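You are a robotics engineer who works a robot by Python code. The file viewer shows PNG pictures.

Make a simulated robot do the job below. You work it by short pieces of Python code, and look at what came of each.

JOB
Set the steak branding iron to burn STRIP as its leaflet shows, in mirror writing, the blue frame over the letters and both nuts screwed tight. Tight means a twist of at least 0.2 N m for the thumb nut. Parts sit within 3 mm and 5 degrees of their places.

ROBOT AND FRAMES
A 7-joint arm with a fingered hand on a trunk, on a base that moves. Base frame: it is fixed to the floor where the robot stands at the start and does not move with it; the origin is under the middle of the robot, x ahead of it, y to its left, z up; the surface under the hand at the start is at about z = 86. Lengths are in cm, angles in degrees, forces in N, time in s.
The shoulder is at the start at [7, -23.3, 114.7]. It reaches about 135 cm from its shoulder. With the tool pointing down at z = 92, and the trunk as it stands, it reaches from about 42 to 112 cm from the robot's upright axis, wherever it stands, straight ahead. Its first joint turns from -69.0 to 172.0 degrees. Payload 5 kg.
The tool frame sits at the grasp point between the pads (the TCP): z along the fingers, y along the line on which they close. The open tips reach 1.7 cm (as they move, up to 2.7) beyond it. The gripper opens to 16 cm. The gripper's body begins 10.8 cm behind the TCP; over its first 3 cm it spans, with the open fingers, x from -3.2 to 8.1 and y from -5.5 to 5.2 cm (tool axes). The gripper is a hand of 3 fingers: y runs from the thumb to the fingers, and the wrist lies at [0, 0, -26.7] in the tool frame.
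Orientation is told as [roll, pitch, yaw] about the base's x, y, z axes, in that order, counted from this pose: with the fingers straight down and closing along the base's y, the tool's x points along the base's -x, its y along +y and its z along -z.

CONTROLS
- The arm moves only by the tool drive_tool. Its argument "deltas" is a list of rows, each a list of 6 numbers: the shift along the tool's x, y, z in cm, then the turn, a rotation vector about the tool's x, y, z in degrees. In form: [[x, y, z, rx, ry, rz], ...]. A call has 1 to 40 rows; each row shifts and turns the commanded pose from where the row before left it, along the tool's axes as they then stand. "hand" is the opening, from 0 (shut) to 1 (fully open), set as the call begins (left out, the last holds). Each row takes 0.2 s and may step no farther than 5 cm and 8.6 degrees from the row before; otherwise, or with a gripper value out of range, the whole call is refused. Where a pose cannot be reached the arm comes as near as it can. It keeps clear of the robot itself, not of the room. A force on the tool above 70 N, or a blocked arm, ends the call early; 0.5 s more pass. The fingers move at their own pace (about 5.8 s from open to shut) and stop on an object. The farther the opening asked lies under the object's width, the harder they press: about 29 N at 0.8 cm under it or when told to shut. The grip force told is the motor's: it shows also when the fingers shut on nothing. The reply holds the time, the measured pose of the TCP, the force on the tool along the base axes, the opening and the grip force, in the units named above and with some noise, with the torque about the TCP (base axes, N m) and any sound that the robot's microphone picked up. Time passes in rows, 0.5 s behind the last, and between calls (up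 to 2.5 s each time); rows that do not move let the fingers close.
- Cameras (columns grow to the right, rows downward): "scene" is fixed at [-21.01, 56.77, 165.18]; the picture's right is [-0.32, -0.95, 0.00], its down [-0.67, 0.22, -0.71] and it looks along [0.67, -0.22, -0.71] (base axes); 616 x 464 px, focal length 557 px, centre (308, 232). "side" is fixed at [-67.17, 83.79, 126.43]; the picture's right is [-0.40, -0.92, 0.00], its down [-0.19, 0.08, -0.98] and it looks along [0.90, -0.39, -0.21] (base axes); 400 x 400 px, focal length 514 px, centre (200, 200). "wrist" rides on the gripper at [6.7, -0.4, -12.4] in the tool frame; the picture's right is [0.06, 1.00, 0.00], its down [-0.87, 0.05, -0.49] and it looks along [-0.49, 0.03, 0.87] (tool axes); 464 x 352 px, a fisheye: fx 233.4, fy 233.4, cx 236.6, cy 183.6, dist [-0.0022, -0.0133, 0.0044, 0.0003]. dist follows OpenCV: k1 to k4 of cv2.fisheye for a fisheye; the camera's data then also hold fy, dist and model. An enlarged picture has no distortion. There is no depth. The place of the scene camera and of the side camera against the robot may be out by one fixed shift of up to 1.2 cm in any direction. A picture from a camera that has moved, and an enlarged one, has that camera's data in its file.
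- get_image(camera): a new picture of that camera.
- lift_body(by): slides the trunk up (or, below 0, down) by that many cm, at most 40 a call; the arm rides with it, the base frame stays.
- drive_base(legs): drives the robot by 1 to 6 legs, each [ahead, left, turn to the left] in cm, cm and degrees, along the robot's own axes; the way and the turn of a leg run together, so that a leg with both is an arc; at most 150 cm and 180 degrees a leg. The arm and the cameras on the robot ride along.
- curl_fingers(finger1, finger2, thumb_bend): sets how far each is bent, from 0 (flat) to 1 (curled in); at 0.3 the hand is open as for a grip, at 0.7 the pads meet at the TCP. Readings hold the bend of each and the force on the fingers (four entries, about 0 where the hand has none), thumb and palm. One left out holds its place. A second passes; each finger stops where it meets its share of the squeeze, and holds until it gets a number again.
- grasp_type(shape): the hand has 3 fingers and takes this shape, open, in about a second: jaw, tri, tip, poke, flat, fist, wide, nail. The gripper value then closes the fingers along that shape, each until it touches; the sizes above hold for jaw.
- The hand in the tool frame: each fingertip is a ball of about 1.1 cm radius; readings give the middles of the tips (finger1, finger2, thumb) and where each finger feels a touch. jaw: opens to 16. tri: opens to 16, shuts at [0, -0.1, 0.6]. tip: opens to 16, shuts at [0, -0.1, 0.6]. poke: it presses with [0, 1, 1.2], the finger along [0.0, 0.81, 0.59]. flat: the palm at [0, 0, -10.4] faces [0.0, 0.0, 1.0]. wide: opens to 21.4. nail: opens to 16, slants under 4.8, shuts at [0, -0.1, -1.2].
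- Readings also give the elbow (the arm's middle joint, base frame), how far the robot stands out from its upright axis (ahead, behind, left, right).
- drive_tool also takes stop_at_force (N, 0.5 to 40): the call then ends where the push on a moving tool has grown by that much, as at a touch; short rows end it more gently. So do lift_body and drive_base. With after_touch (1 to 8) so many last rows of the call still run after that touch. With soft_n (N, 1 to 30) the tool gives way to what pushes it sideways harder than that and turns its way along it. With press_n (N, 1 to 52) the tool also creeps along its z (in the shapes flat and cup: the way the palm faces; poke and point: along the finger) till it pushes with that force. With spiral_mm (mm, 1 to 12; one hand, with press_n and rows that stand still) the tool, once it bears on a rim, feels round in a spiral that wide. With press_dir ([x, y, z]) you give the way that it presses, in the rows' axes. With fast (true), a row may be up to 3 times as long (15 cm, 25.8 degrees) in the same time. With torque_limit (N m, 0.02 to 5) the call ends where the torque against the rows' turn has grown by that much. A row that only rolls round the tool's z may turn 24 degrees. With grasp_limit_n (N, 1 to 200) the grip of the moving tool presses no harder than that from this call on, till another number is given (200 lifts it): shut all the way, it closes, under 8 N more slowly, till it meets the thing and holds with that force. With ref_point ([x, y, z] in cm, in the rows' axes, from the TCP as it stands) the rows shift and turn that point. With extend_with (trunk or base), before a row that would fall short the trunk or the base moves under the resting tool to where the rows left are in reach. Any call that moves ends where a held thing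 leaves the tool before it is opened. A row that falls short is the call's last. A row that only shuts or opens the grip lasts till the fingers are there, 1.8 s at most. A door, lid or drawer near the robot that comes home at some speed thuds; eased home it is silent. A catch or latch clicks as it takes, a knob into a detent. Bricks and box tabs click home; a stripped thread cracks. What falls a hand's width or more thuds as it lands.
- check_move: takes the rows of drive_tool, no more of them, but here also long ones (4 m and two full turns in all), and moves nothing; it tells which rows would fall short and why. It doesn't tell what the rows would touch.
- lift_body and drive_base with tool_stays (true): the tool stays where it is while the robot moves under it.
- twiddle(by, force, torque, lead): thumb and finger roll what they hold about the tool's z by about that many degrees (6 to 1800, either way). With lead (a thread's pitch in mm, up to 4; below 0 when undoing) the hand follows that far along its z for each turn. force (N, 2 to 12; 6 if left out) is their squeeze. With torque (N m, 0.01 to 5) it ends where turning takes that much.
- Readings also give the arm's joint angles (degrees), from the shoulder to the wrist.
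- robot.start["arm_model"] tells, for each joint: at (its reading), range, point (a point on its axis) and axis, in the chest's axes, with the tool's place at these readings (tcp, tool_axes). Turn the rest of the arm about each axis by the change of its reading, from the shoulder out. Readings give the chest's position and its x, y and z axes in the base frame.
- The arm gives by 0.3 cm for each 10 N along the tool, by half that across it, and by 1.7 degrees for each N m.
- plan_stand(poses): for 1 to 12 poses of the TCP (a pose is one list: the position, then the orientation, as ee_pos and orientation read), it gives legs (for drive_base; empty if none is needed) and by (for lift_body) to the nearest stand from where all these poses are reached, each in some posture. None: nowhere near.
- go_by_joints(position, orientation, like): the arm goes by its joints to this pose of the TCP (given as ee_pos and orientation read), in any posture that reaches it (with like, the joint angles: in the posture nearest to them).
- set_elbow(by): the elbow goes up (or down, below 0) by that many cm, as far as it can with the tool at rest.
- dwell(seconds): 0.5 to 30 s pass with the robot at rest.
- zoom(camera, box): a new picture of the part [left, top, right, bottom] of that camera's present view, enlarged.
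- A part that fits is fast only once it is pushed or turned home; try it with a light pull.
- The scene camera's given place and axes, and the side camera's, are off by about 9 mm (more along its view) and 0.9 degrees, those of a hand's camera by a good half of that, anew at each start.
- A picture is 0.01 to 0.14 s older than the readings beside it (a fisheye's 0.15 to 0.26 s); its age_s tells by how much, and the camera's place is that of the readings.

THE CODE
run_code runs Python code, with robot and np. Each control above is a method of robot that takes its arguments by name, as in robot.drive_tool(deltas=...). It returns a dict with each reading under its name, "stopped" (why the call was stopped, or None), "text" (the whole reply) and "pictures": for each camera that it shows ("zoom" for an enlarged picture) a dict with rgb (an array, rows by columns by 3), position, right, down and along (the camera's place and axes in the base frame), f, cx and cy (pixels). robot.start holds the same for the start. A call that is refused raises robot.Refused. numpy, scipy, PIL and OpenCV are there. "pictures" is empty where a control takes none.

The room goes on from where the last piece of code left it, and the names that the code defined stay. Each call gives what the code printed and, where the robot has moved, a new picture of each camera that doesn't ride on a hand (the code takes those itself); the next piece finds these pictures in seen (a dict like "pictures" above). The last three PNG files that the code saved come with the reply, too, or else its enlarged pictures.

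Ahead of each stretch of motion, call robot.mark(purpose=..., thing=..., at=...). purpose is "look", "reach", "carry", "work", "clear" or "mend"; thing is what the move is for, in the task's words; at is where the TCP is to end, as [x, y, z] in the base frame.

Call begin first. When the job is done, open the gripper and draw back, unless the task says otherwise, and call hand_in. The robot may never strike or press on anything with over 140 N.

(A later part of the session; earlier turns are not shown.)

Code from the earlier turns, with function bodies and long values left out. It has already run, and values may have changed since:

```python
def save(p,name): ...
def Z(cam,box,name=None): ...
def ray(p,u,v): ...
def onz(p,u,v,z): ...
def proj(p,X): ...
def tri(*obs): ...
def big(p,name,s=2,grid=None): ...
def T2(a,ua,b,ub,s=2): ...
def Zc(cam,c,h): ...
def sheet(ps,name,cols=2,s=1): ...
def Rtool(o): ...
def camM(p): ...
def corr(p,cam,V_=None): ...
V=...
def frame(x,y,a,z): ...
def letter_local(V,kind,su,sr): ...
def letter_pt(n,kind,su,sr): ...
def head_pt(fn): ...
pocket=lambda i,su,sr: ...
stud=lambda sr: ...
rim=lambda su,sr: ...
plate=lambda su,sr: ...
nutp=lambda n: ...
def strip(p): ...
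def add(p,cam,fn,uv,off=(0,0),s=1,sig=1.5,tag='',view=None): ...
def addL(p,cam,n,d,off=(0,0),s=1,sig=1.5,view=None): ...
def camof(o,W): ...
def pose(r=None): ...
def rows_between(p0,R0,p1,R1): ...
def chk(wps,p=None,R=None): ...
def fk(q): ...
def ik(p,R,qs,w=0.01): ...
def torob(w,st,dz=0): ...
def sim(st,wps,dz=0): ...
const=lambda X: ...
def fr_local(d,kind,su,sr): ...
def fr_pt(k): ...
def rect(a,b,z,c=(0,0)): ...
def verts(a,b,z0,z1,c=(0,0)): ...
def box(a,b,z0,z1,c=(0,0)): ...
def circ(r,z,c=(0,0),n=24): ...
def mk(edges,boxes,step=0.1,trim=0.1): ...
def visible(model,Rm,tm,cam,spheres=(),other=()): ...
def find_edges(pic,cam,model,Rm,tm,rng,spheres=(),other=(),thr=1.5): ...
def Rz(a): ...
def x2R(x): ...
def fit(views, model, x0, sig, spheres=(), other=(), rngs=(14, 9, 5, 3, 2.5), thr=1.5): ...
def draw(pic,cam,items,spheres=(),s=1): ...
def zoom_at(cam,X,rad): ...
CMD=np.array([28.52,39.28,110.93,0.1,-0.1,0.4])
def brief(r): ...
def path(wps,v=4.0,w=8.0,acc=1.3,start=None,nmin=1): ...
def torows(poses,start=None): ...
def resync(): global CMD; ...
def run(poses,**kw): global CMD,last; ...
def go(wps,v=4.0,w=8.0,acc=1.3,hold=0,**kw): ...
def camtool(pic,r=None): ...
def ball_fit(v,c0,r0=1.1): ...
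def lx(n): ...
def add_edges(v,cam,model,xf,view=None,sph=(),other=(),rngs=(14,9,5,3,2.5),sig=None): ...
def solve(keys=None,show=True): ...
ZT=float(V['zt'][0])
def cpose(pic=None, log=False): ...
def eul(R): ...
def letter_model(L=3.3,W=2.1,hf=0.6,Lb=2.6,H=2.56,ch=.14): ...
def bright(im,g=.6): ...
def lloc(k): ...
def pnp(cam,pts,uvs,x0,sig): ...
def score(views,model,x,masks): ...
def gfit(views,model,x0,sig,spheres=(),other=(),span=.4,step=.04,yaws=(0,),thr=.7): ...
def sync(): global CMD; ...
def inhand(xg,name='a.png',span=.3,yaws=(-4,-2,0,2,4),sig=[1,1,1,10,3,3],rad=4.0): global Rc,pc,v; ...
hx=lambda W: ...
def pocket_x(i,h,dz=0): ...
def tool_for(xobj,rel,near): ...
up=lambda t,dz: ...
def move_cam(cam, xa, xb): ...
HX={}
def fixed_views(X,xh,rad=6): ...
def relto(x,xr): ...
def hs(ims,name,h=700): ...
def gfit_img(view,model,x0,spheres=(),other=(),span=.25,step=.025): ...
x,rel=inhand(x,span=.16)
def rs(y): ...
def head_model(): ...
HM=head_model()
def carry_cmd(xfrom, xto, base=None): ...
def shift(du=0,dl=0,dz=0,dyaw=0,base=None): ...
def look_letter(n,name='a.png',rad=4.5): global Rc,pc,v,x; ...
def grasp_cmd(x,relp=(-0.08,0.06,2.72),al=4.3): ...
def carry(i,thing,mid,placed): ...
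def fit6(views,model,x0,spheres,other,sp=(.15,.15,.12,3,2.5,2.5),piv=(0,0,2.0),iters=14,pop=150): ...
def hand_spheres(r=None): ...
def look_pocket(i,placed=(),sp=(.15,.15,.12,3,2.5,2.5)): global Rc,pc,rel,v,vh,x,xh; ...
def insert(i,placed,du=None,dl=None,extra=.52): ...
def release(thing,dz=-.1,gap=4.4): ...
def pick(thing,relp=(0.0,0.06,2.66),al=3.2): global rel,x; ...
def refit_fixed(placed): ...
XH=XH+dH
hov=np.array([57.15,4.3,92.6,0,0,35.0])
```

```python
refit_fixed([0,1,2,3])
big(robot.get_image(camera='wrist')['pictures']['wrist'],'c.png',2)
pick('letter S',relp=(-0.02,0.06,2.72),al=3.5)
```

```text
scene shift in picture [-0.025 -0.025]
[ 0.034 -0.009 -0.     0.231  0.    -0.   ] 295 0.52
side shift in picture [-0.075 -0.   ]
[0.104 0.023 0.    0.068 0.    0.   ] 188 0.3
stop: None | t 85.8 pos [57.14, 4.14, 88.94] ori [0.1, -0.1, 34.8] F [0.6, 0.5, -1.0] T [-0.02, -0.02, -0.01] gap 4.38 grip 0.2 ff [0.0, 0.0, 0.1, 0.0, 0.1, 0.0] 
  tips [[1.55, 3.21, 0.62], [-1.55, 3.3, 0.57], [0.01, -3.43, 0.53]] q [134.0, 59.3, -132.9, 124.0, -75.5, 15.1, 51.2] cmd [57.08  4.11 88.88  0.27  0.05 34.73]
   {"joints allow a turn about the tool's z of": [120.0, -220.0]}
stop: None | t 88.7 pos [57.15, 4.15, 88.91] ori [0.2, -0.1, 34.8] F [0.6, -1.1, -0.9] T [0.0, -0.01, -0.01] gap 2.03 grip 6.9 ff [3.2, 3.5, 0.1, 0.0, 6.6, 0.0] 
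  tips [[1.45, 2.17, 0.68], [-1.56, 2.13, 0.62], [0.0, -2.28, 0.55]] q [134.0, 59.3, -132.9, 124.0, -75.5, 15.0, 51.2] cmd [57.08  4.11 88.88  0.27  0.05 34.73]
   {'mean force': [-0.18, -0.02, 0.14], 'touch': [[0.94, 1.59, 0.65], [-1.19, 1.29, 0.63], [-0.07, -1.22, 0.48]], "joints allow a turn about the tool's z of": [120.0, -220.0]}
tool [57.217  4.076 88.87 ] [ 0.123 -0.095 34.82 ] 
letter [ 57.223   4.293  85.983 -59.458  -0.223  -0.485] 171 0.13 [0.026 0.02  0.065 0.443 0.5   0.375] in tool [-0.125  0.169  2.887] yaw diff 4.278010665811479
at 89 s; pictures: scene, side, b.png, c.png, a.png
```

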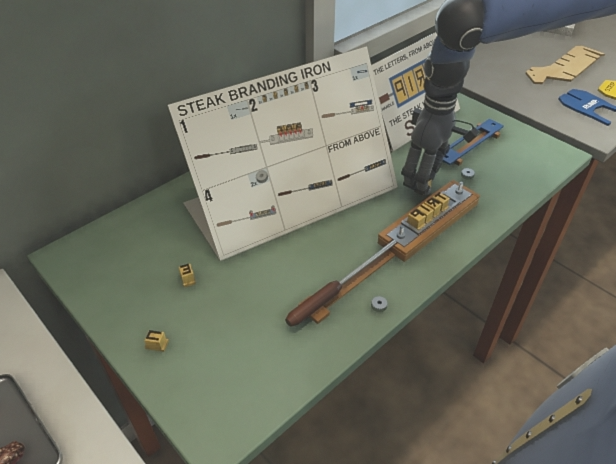

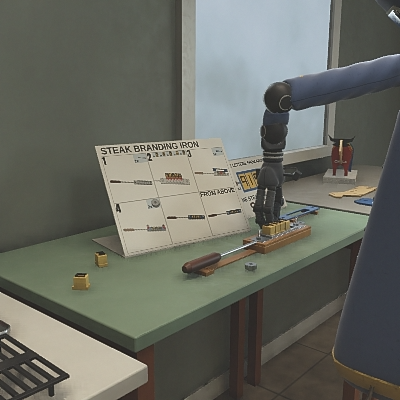

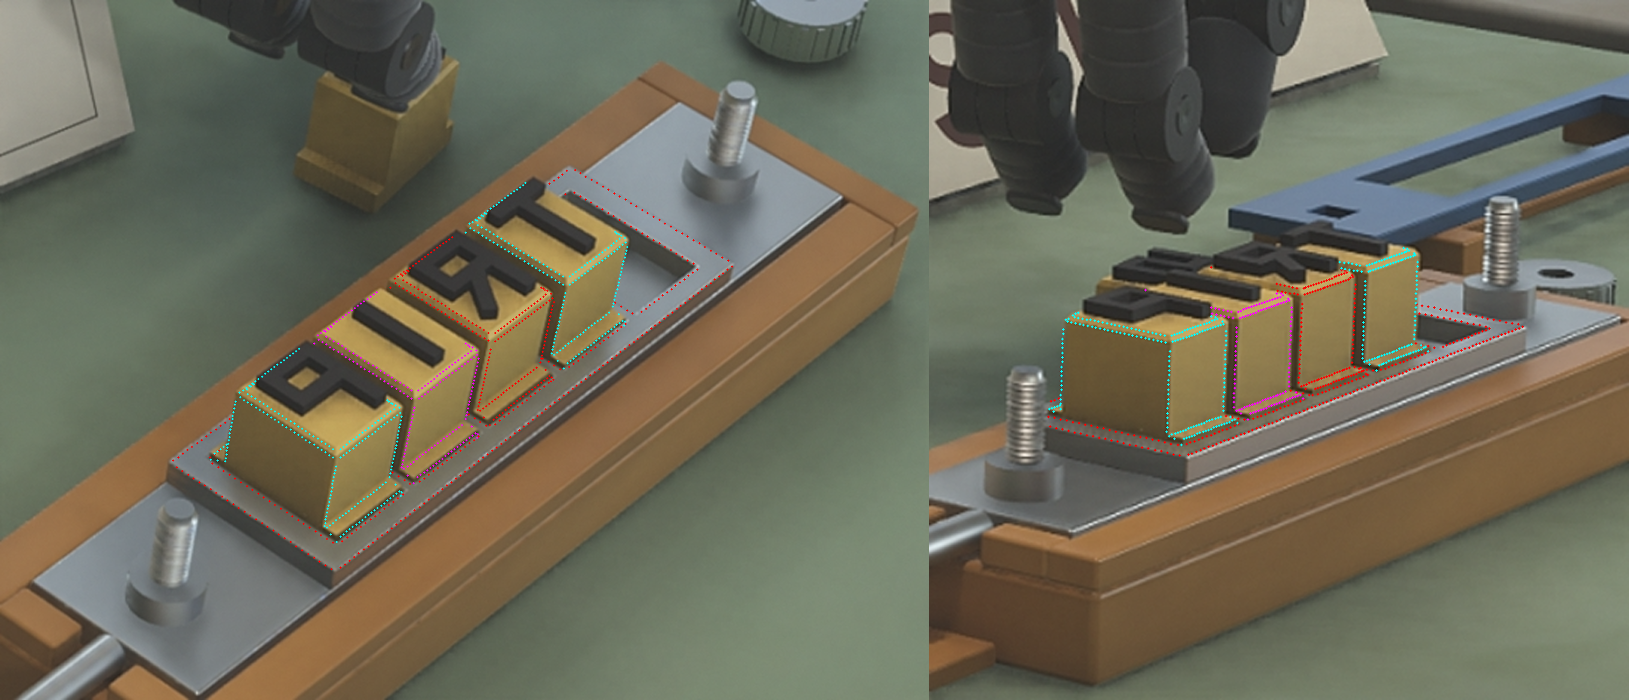

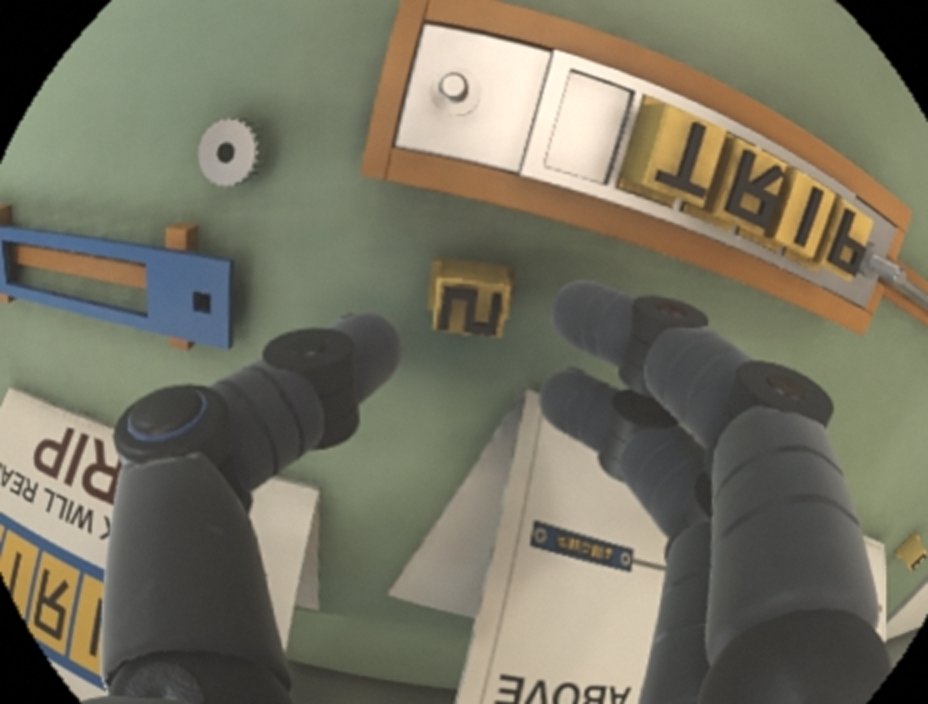

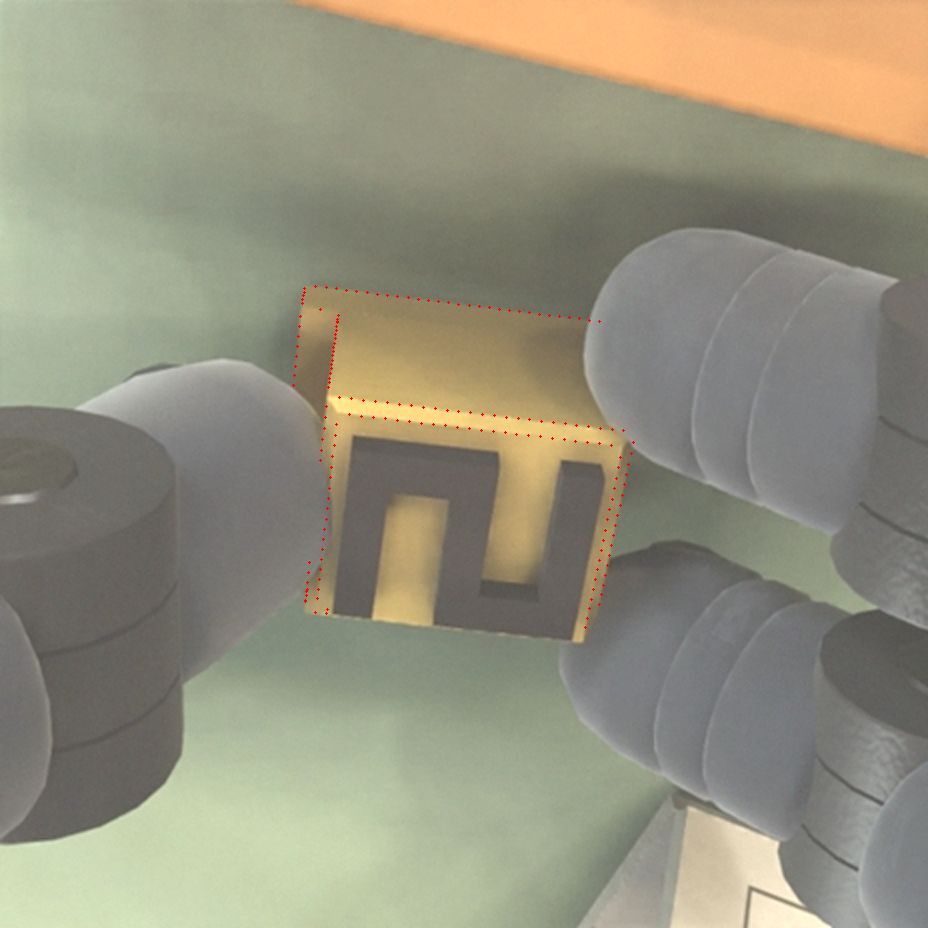

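```python
dH=np.r_[Rz(25)@[.1,0.0,0],.15,0,0]
for n in HX: HX[n]=HX[n]+dH
XH=XH+dH
HM0=HM
ex=mk(rect(4.3,21.8,-.62)+circ(.29,1.96,(0,9.38),16)+circ(.29,1.96,(0,-9.38),16),[],step=.15)
HM=dict(P=np.vstack([HM0['P'],ex['P']]),T=np.vstack([HM0['T'],ex['T']]),boxes=HM0['boxes'])
BIAS=np.array([.02,-.15,-.1])
xo=pocket_x(4,XH,0.7);xo[:3]+=Rz(XH[3])@[0,-.2,0]
t=tool_for(xo,rel,121);t[:3]+=BIAS;print(t)
ps=list(path([up(CMD,3.2),[54.8,3.7,95.4,0,0,62],shift(.6,-.6,2.7,-6,base=t),shift(0,-.4,1.0,base=t),t],v=4,acc=.9));ps+=[ps[-1]]*3
r=robot.check_move(deltas=torows(ps));print(len(ps),r['text'].split('\n')[0])
if 'every row' in r['text']:
    robot.mark(purpose='carry',thing='letter S',at=[float(a) for a in up(t,-1.2)[:3]]);run(ps);look_pocket(4,[0,1,2,3])
```

```text
[ 49.764   2.935  92.883   0.584   0.176 119.168]
19 every row is in reach
stop: None | t 92.9 pos [49.85, 2.96, 92.95] ori [0.5, 0.0, 119.5] F [-0.1, -0.4, -0.3] T [0.04, 0.02, 0.0] gap 2.03 grip 7.5 ff [3.0, 3.7, 0.1, 0.0, 6.4, 0.1] 
  tips [[1.45, 2.17, 0.68], [-1.56, 2.13, 0.62], [0.0, -2.28, 0.55]] q [140.9, 61.0, -132.0, 133.3, -78.5, 19.4, -26.5] cmd [ 49.76   2.93  92.88   0.58   0.18 119.17]
   {'mean force': [0.08, 0.18, -1.71], 'touch': [[0.86, 1.5, 0.57], [-1.24, 1.34, 0.57], [-0.07, -1.21, 0.44]], "joints allow a turn about the tool's z of": [190.0, -140.0]}
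head [-0.069 -0.306  0.008  0.032 -0.007  0.   ] 157 0.25
letter 410 0.33 [0.011 0.011 0.007 0.273 0.24  0.277] in tool [-0.12   0.168  2.856] yaw diff 4.673299930872602 
OFFSET [ 0.168 -0.134  0.679 -0.314  0.098 -0.203]
at 93 s; pictures: scene, side, a.png, b.png
```

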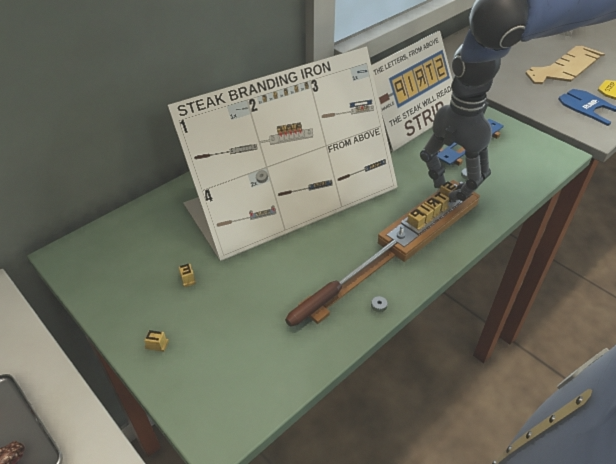

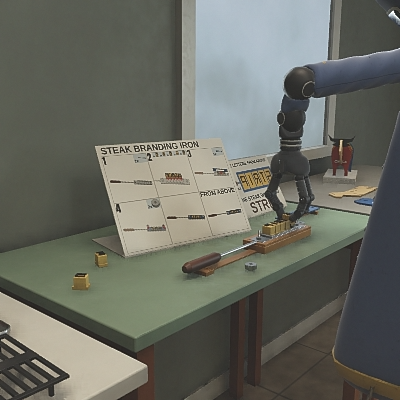

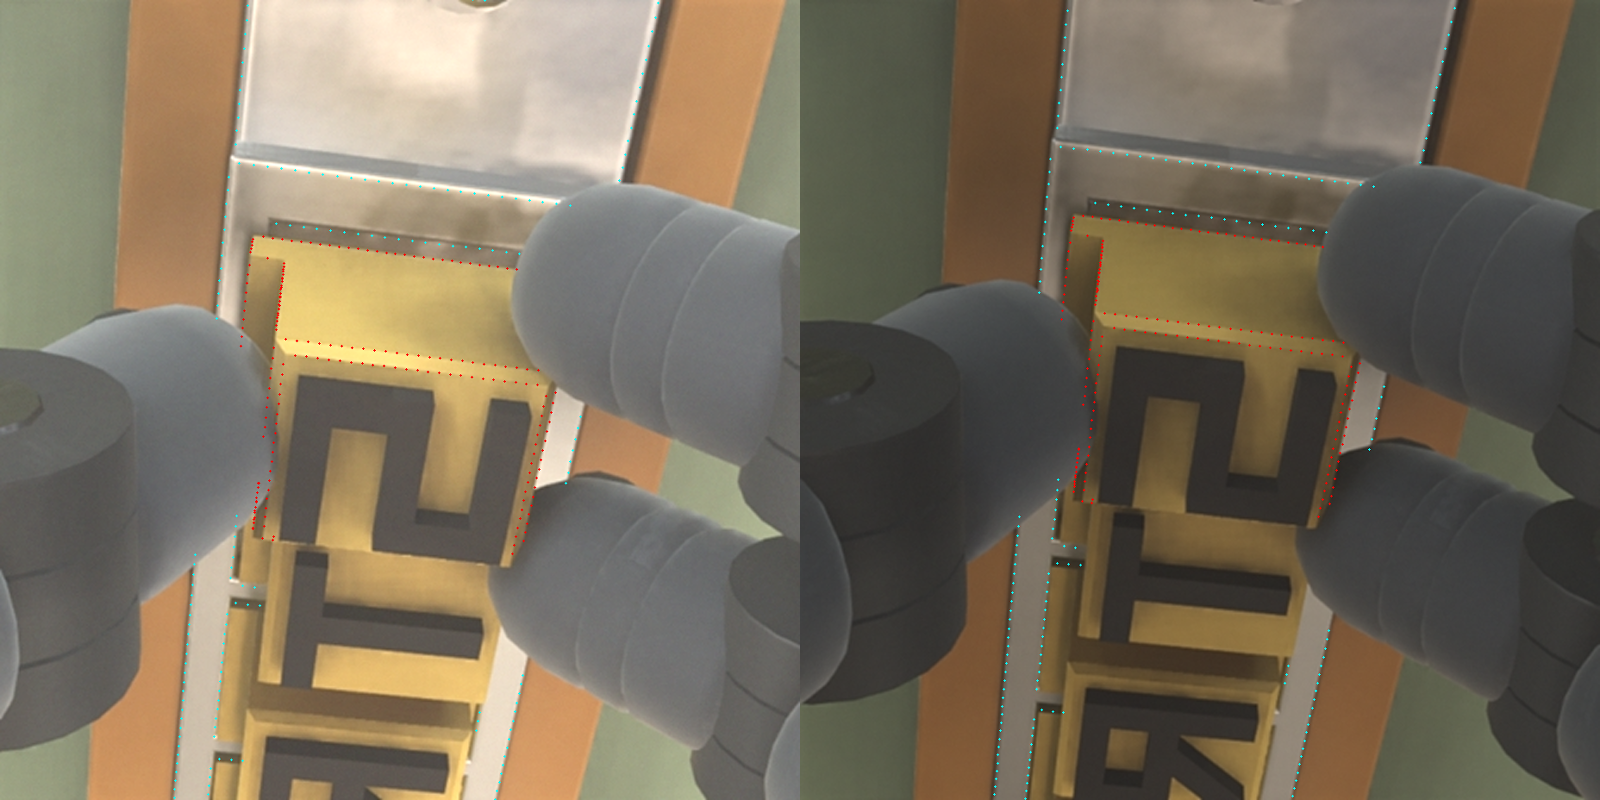

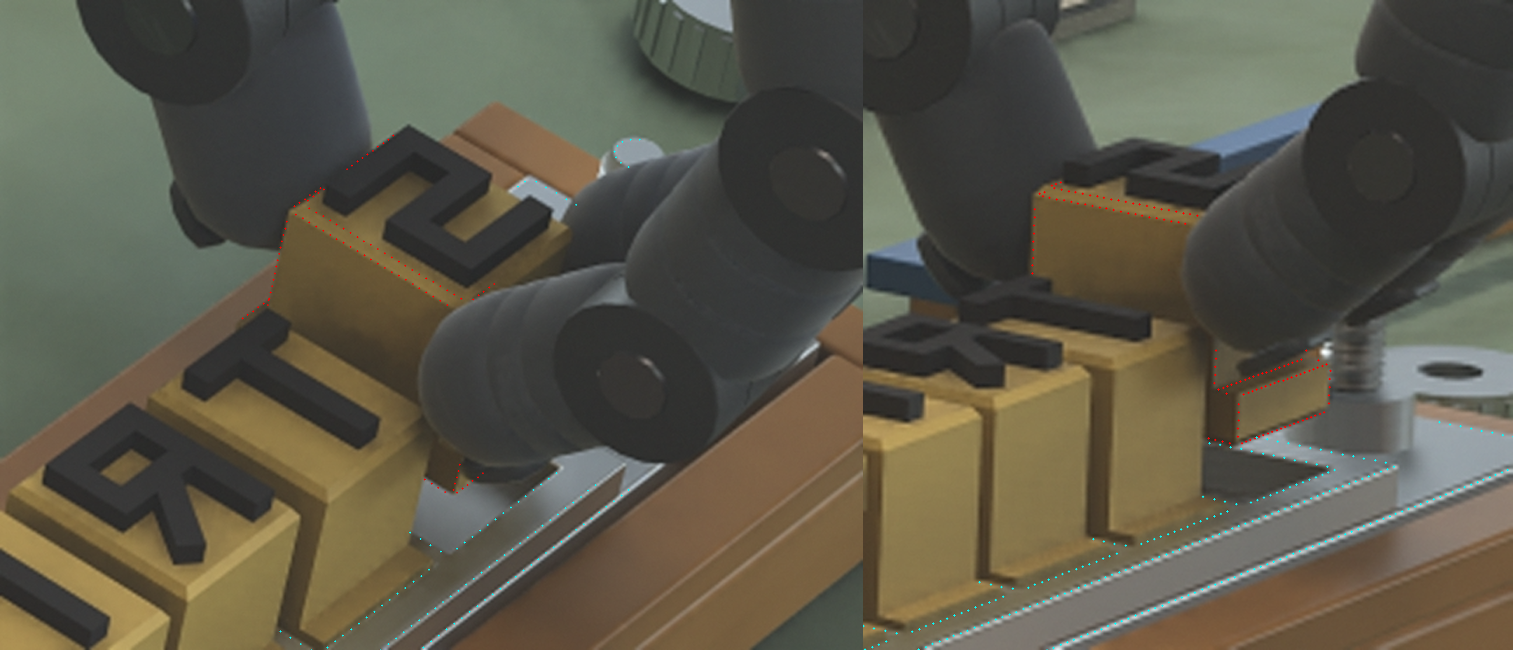

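```python
insert(4,[0,1,2,3],du=-.15,dl=.06,extra=.5)
```

```text
stop: None | t 94.9 pos [49.72, 2.99, 91.75] ori [0.5, 0.0, 119.5] F [1.1, 0.2, -1.5] T [-0.02, -0.02, 0.03] gap 2.06 grip 7.1 ff [3.5, 3.6, 0.0, 0.0, 7.0, 0.0] 
  tips [[1.5, 2.03, 0.58], [-1.56, 2.13, 0.62], [0.0, -2.28, 0.55]] q [140.1, 61.0, -132.9, 133.8, -77.3, 18.0, -26.0] cmd [ 49.6    2.93  91.7    0.58   0.18 119.42]
   {'mean force': [0.5, 0.05, -1.23], 'touch': [[0.96, 1.44, 0.6], [-1.26, 1.32, 0.54], [-0.12, -1.16, 0.5]], "joints allow a turn about the tool's z of": [190.0, -140.0]}
head [-0.085 -0.392  0.035  0.05  -0.01   0.001] 174 0.41
letter 292 0.34 [0.015 0.014 0.008 0.348 0.292 0.361] in tool [-0.237  0.153  2.813] yaw diff 4.469112996719289 
OFFSET [-0.049  0.168 -0.505 -0.063  2.67  -0.158]
at 95 s; pictures: scene, side, a.png, b.png
```

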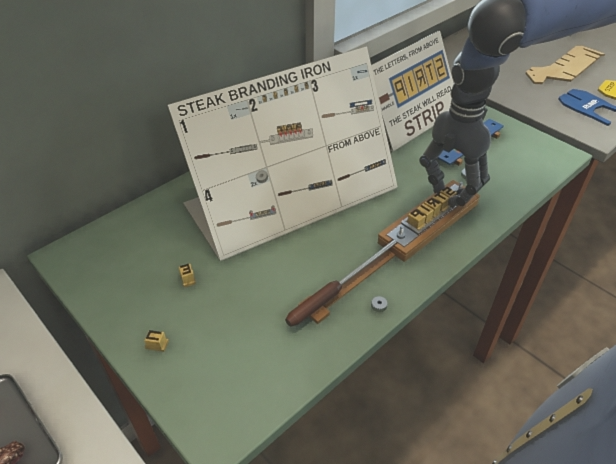

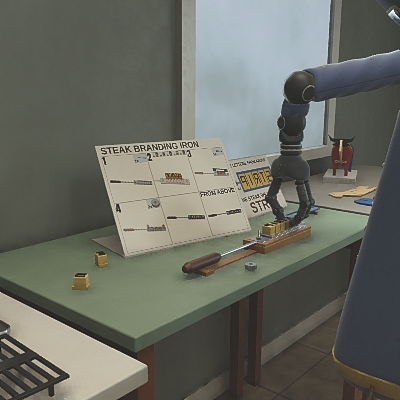

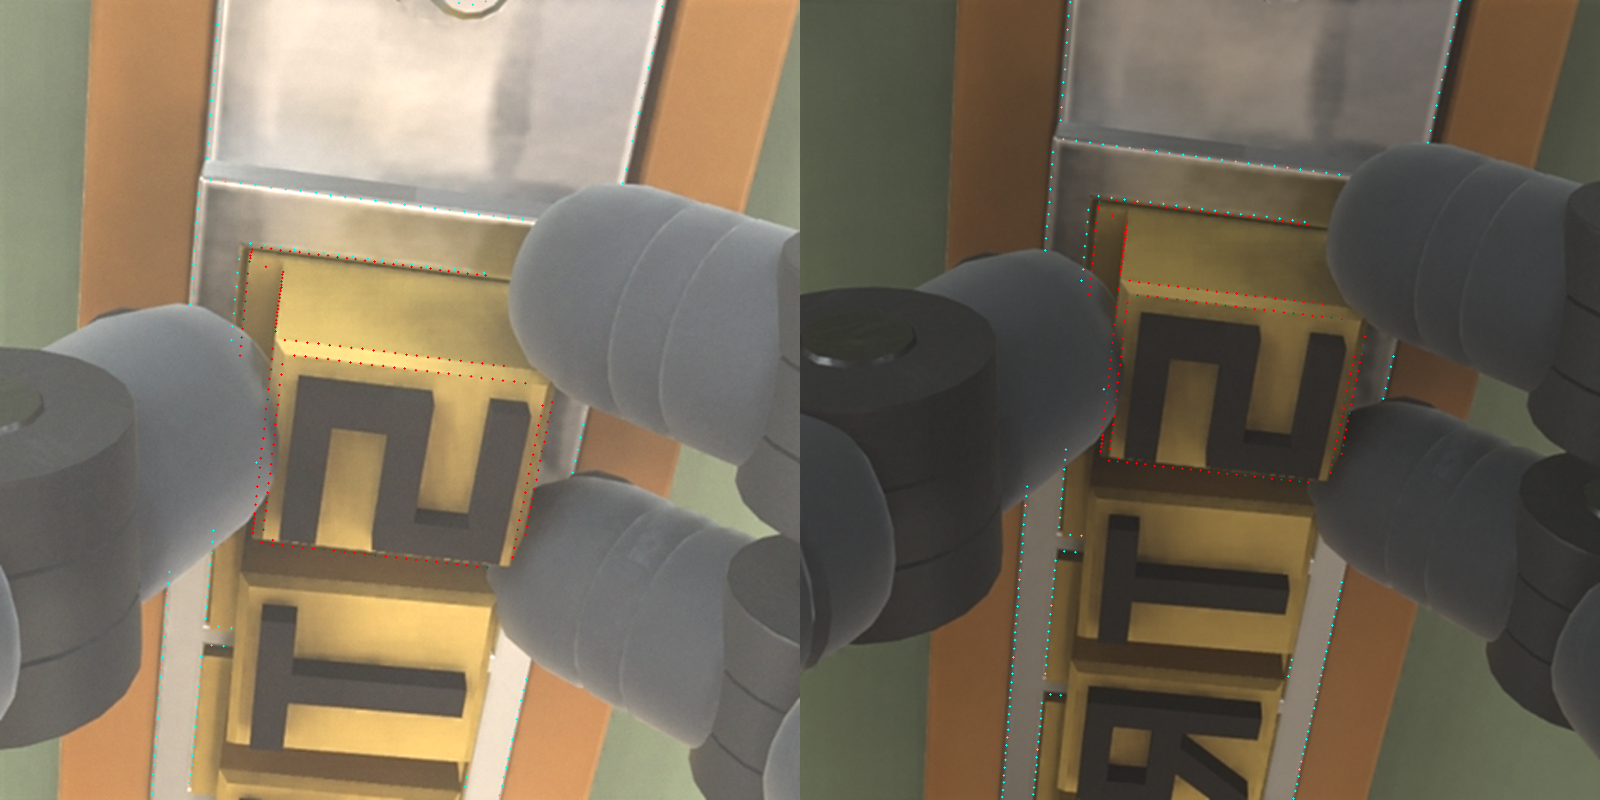

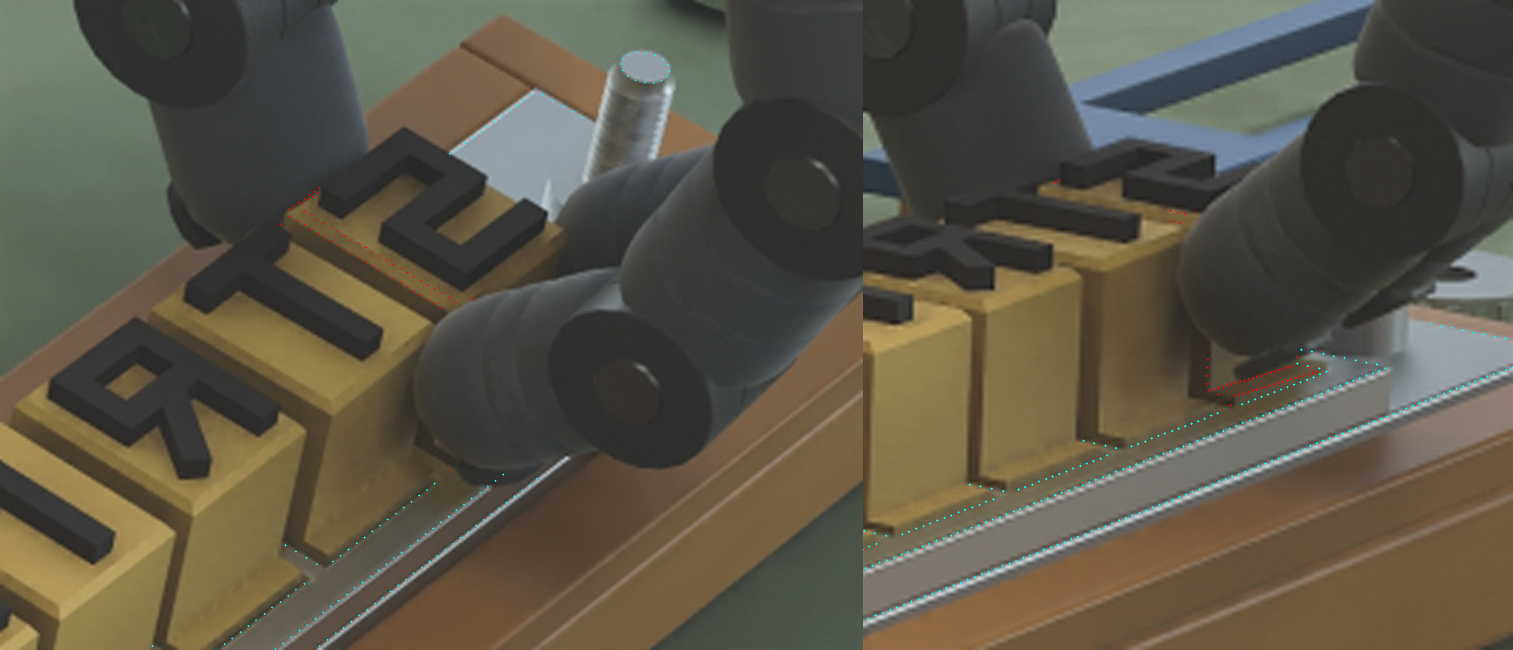

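```python
release('letter S',dz=0)
def frame_model(d):
    W,L,w,l,hp,hs_,th=d
    E=rect(W,L,0)+rect(W,L,-th)+rect(w,l,0)+rect(w,l,-th)+rect(hs_,hs_,0,(0,hp))+rect(hs_,hs_,0,(0,-hp))
    B=[box((W-w)/2,L,-th,0,(s*(W+w)/4,0)) for s in(1,-1)]
    for s in(1,-1):
        a,b=l/2,hp-hs_/2;B.append(box(W,b-a,-th,0,(0,s*(a+b)/2)));a,b=hp+hs_/2,L/2;B.append(box(W,b-a,-th,0,(0,s*(a+b)/2)))
        for t_ in(1,-1): B.append(box((W-hs_)/2,(L-l)/2,-th,0,(t_*(W+hs_)/4,s*(L+l)/4)))
    return mk(E,B,step=.15)
FM=frame_model(V['fd'])
xf0=np.array([*V['fr'][:2],ZT+V['fr'][3],V['fr'][2],0,0])
robot.mark(purpose='reach',thing='blue frame',at=[68.2,-13.5,88.1])
hov=np.array([68.2,-13.55,91.3,0,0,114.86])
go([up(CMD,2.8),up(CMD,3.6)+[3,-2.5,0,-.3,-.1,-1],hov+[-2,1.8,2.0,0,0,0],hov],acc=1.0,hold=3,hand=5.8/16)
pc,Rc=cpose(log=True);S=hand_spheres()
vs=[zoom_at('wrist',xf0[:3]+Rz(25)@[0,a,0],r_) for a,r_ in((-6.5,5.5),(5.5,6))]
xf,info=gfit(vs,FM,xf0,[1,1,.3,2,.3,.3],S,span=.6,step=.05);print(xf,xf-xf0,info['n'],info['med'],info['sd'],'in tool',Rc.T@(xf[:3]-pc),pc,eul(Rc))
hs([draw(*f,[(FM,xf)],S,2) for f in vs],'a.png',850)
fv=fixed_views(XH[:3]+[0,0,1],XH,7.5);hs([f[0]['rgb'] for f in fv],'b.png',650)
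```

```text
stop: None | t 96.3 pos [49.73, 2.97, 91.75] ori [0.6, 0.0, 119.5] F [-0.3, 1.2, -0.2] T [0.0, -0.01, -0.01] gap 4.26 grip 0.2 ff [0.1, 0.0, 0.0, 0.1, 0.1, 0.1] 
  tips [[1.56, 3.2, 0.58], [-1.5, 3.28, 0.63], [0.04, -3.49, 0.46]] q [140.1, 61.0, -132.9, 133.8, -77.3, 18.0, -26.0] cmd [ 49.6    2.93  91.7    0.58   0.18 119.42]
   {'mean force': [0.31, 0.04, -0.55], "joints allow a turn about the tool's z of": [190.0, -140.0]}
stop: None | t 99.2 pos [68.29, -13.43, 91.46] ori [-0.2, 0.0, 115.1] F [-0.6, 0.6, 0.0] T [0.01, -0.02, -0.05] gap 5.63 grip 0.2 ff [0.0, 0.1, 0.0, 0.0, 0.1, 0.0] 
  tips [[1.48, 3.92, 0.7], [-1.55, 3.93, 0.6], [-0.09, -4.16, 0.58]] q [147.4, 68.8, -147.2, 107.6, -82.8, 16.1, -57.5] cmd [ 68.2  -13.55  91.3    0.     0.   114.86]
   {'mean force': [0.17, -0.21, 0.14], "joints allow a turn about the tool's z of": [230.0, -110.0]}
[ 68.143 -13.727  87.76   24.767   0.032  -0.021] [-0.021 -0.372  0.08  -0.09   0.032 -0.021] 747 0.41 [0.007 0.013 0.019 0.047 0.196 0.266] in tool [0.094 0.156 3.662] [ 68.24  -13.587  91.423] [ -0.13   -0.123 115.043]
at 99 s; pictures: scene, side, a.png, b.png
```

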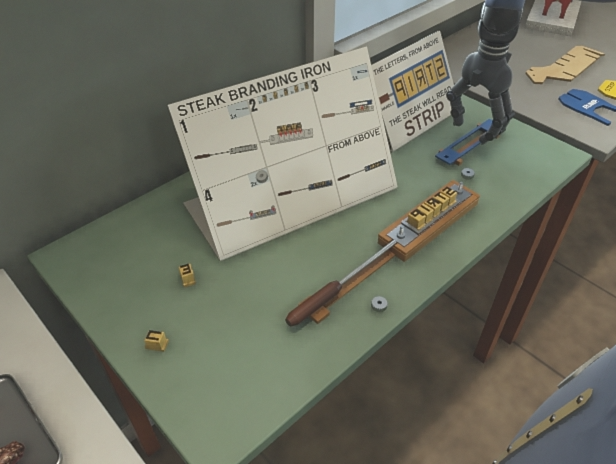

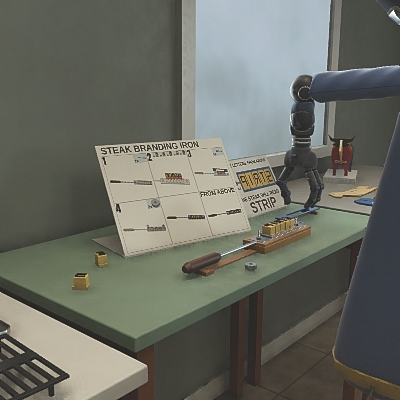

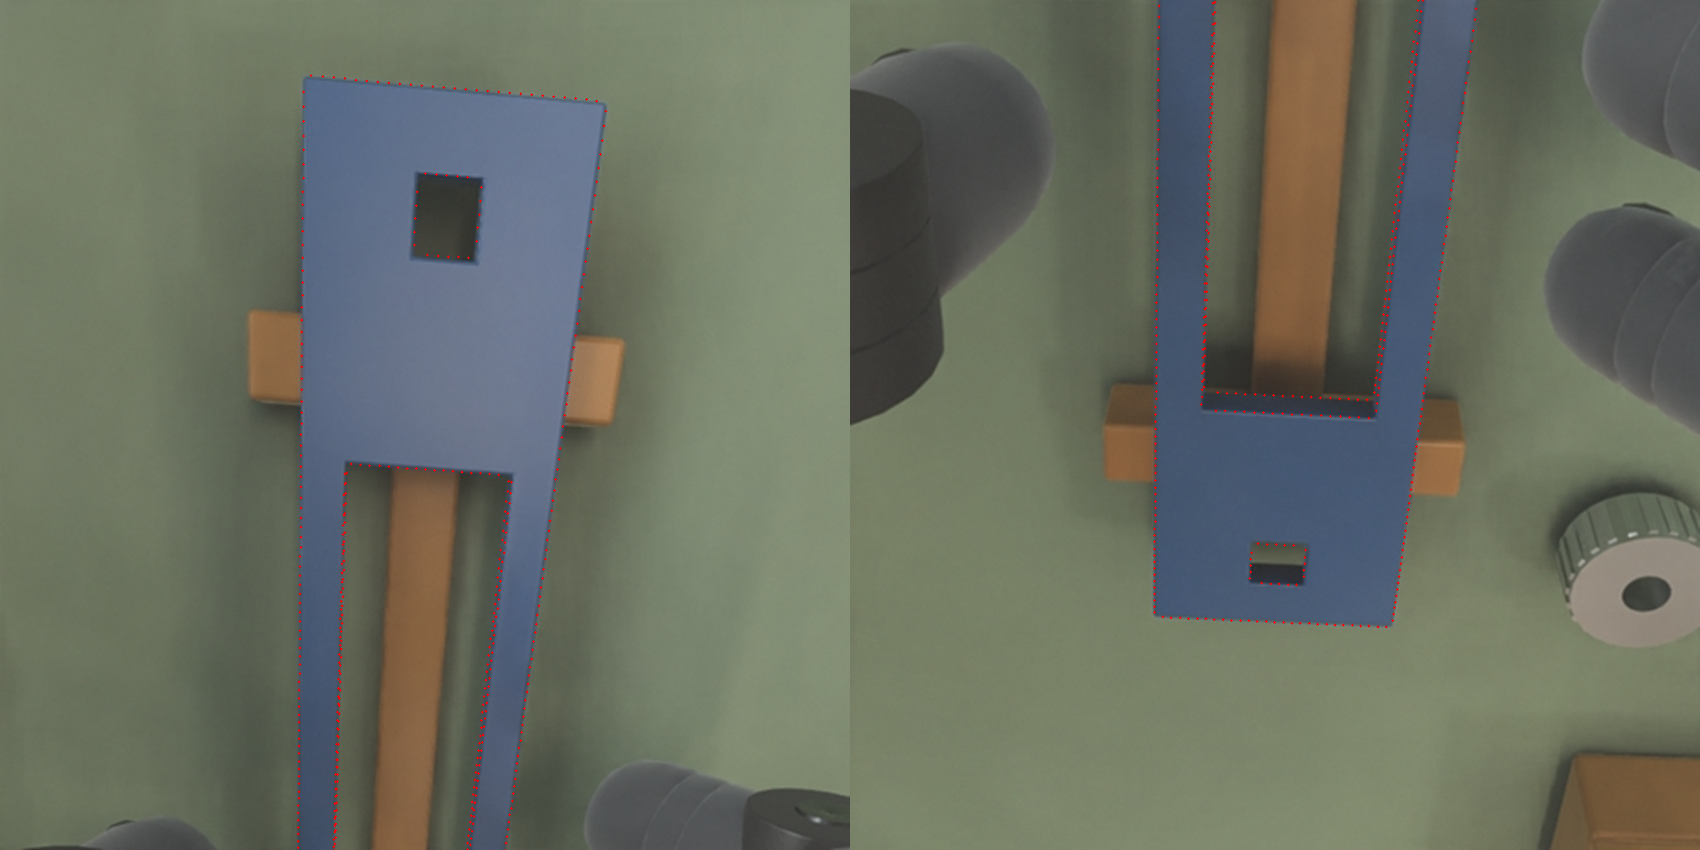

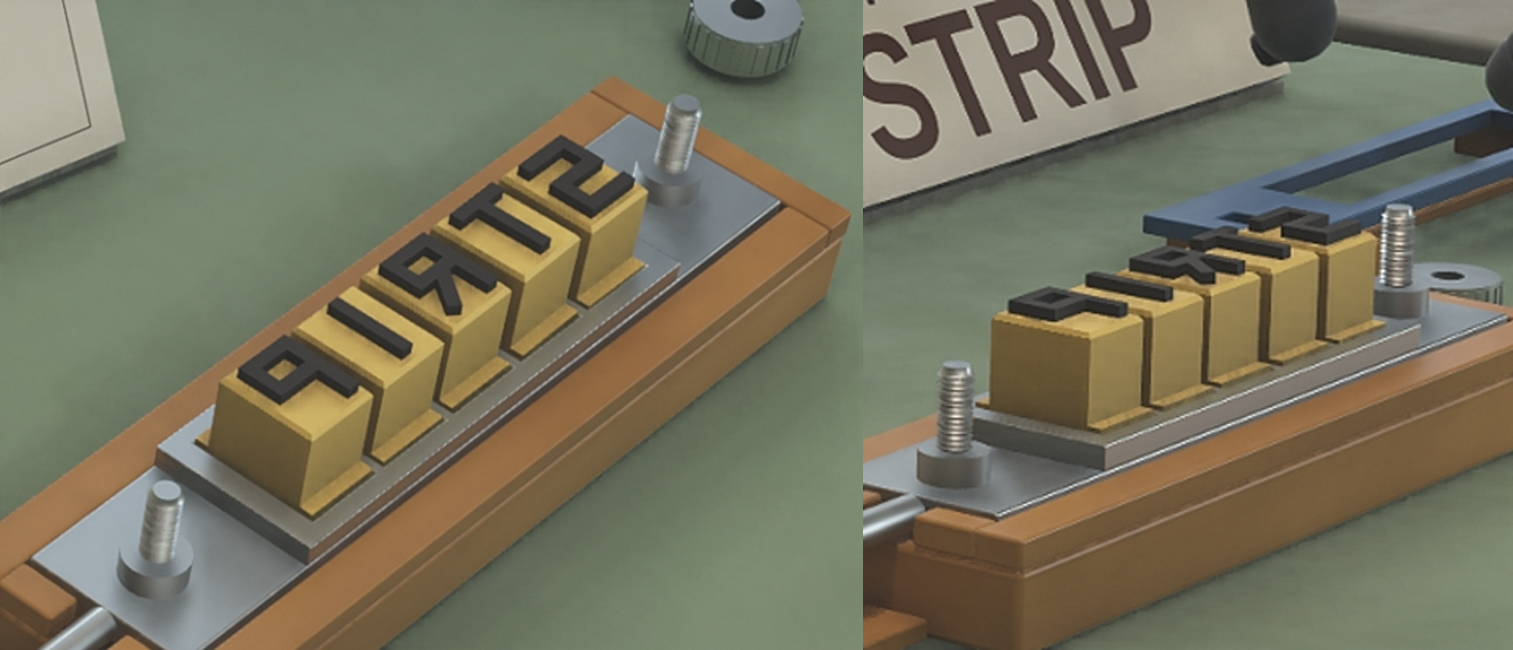

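```python
refit_fixed([0,1,2,3,4])
FM=frame_model([4.14,21.4,2.75,12.27,9.35,0.96,.45])
t=grasp_cmd(xf,(0,0.05,0.42),0)
go([up(t,2.0),t],v=1.0,acc=.5,hold=3,stop_at_force=4)
pc,Rc=cpose(log=True);S=hand_spheres()
vs=[zoom_at('wrist',xf0[:3]+Rz(25)@[0,a,0],r_) for a,r_ in((-5,5),(5.5,6))]
xf,info=gfit(vs,FM,xf,[1,1,.3,2,.3,.3],S,span=.3,step=.05);print(xf,info['n'],info['med'],info['sd'],'in tool',Rc.T@(xf[:3]-pc),pc,eul(Rc))
hs([draw(*f,[(FM,xf)],S,2) for f in vs],'a.png',700)
hs([zoom_at(n,xf0[:3],6)[0]['rgb'] for n in('scene','side')],'c.png',650)
```

```text
scene shift in picture [ 0.075 -0.   ]
[-0.038 -0.04  -0.    -0.156  0.001 -0.   ] 515 0.69
side shift in picture [ 0.025 -0.   ]
[-0.003 -0.01   0.    -0.005  0.    -0.   ] 453 0.15
stop: None | t 101.5 pos [68.19, -13.79, 88.18] ori [0.0, 0.0, 114.7] F [0.1, 0.4, 0.0] T [-0.01, -0.01, -0.01] gap 5.63 grip 0.1 ff [0.1, 0.0, 0.0, 0.0, 0.0, 0.0] 
  tips [[1.48, 3.92, 0.7], [-1.55, 3.93, 0.6], [-0.09, -4.16, 0.58]] q [144.8, 69.9, -147.2, 108.1, -80.9, 13.9, -56.6] cmd [ 68.15 -13.67  88.06   0.13   0.12 114.58]
   {'mean force': [-0.38, -0.19, -0.23], "joints allow a turn about the tool's z of": [230.0, -110.0]}
[ 68.215 -13.58   87.674  24.798   0.08   -0.039] 760 0.27 [0.008 0.014 0.022 0.043 0.174 0.261] in tool [ 0.008 -0.037  0.491] [ 68.178 -13.59   88.165] [ -0.076  -0.132 114.572]
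at 101 s; pictures: scene, side, b.png, a.png, c.png
```

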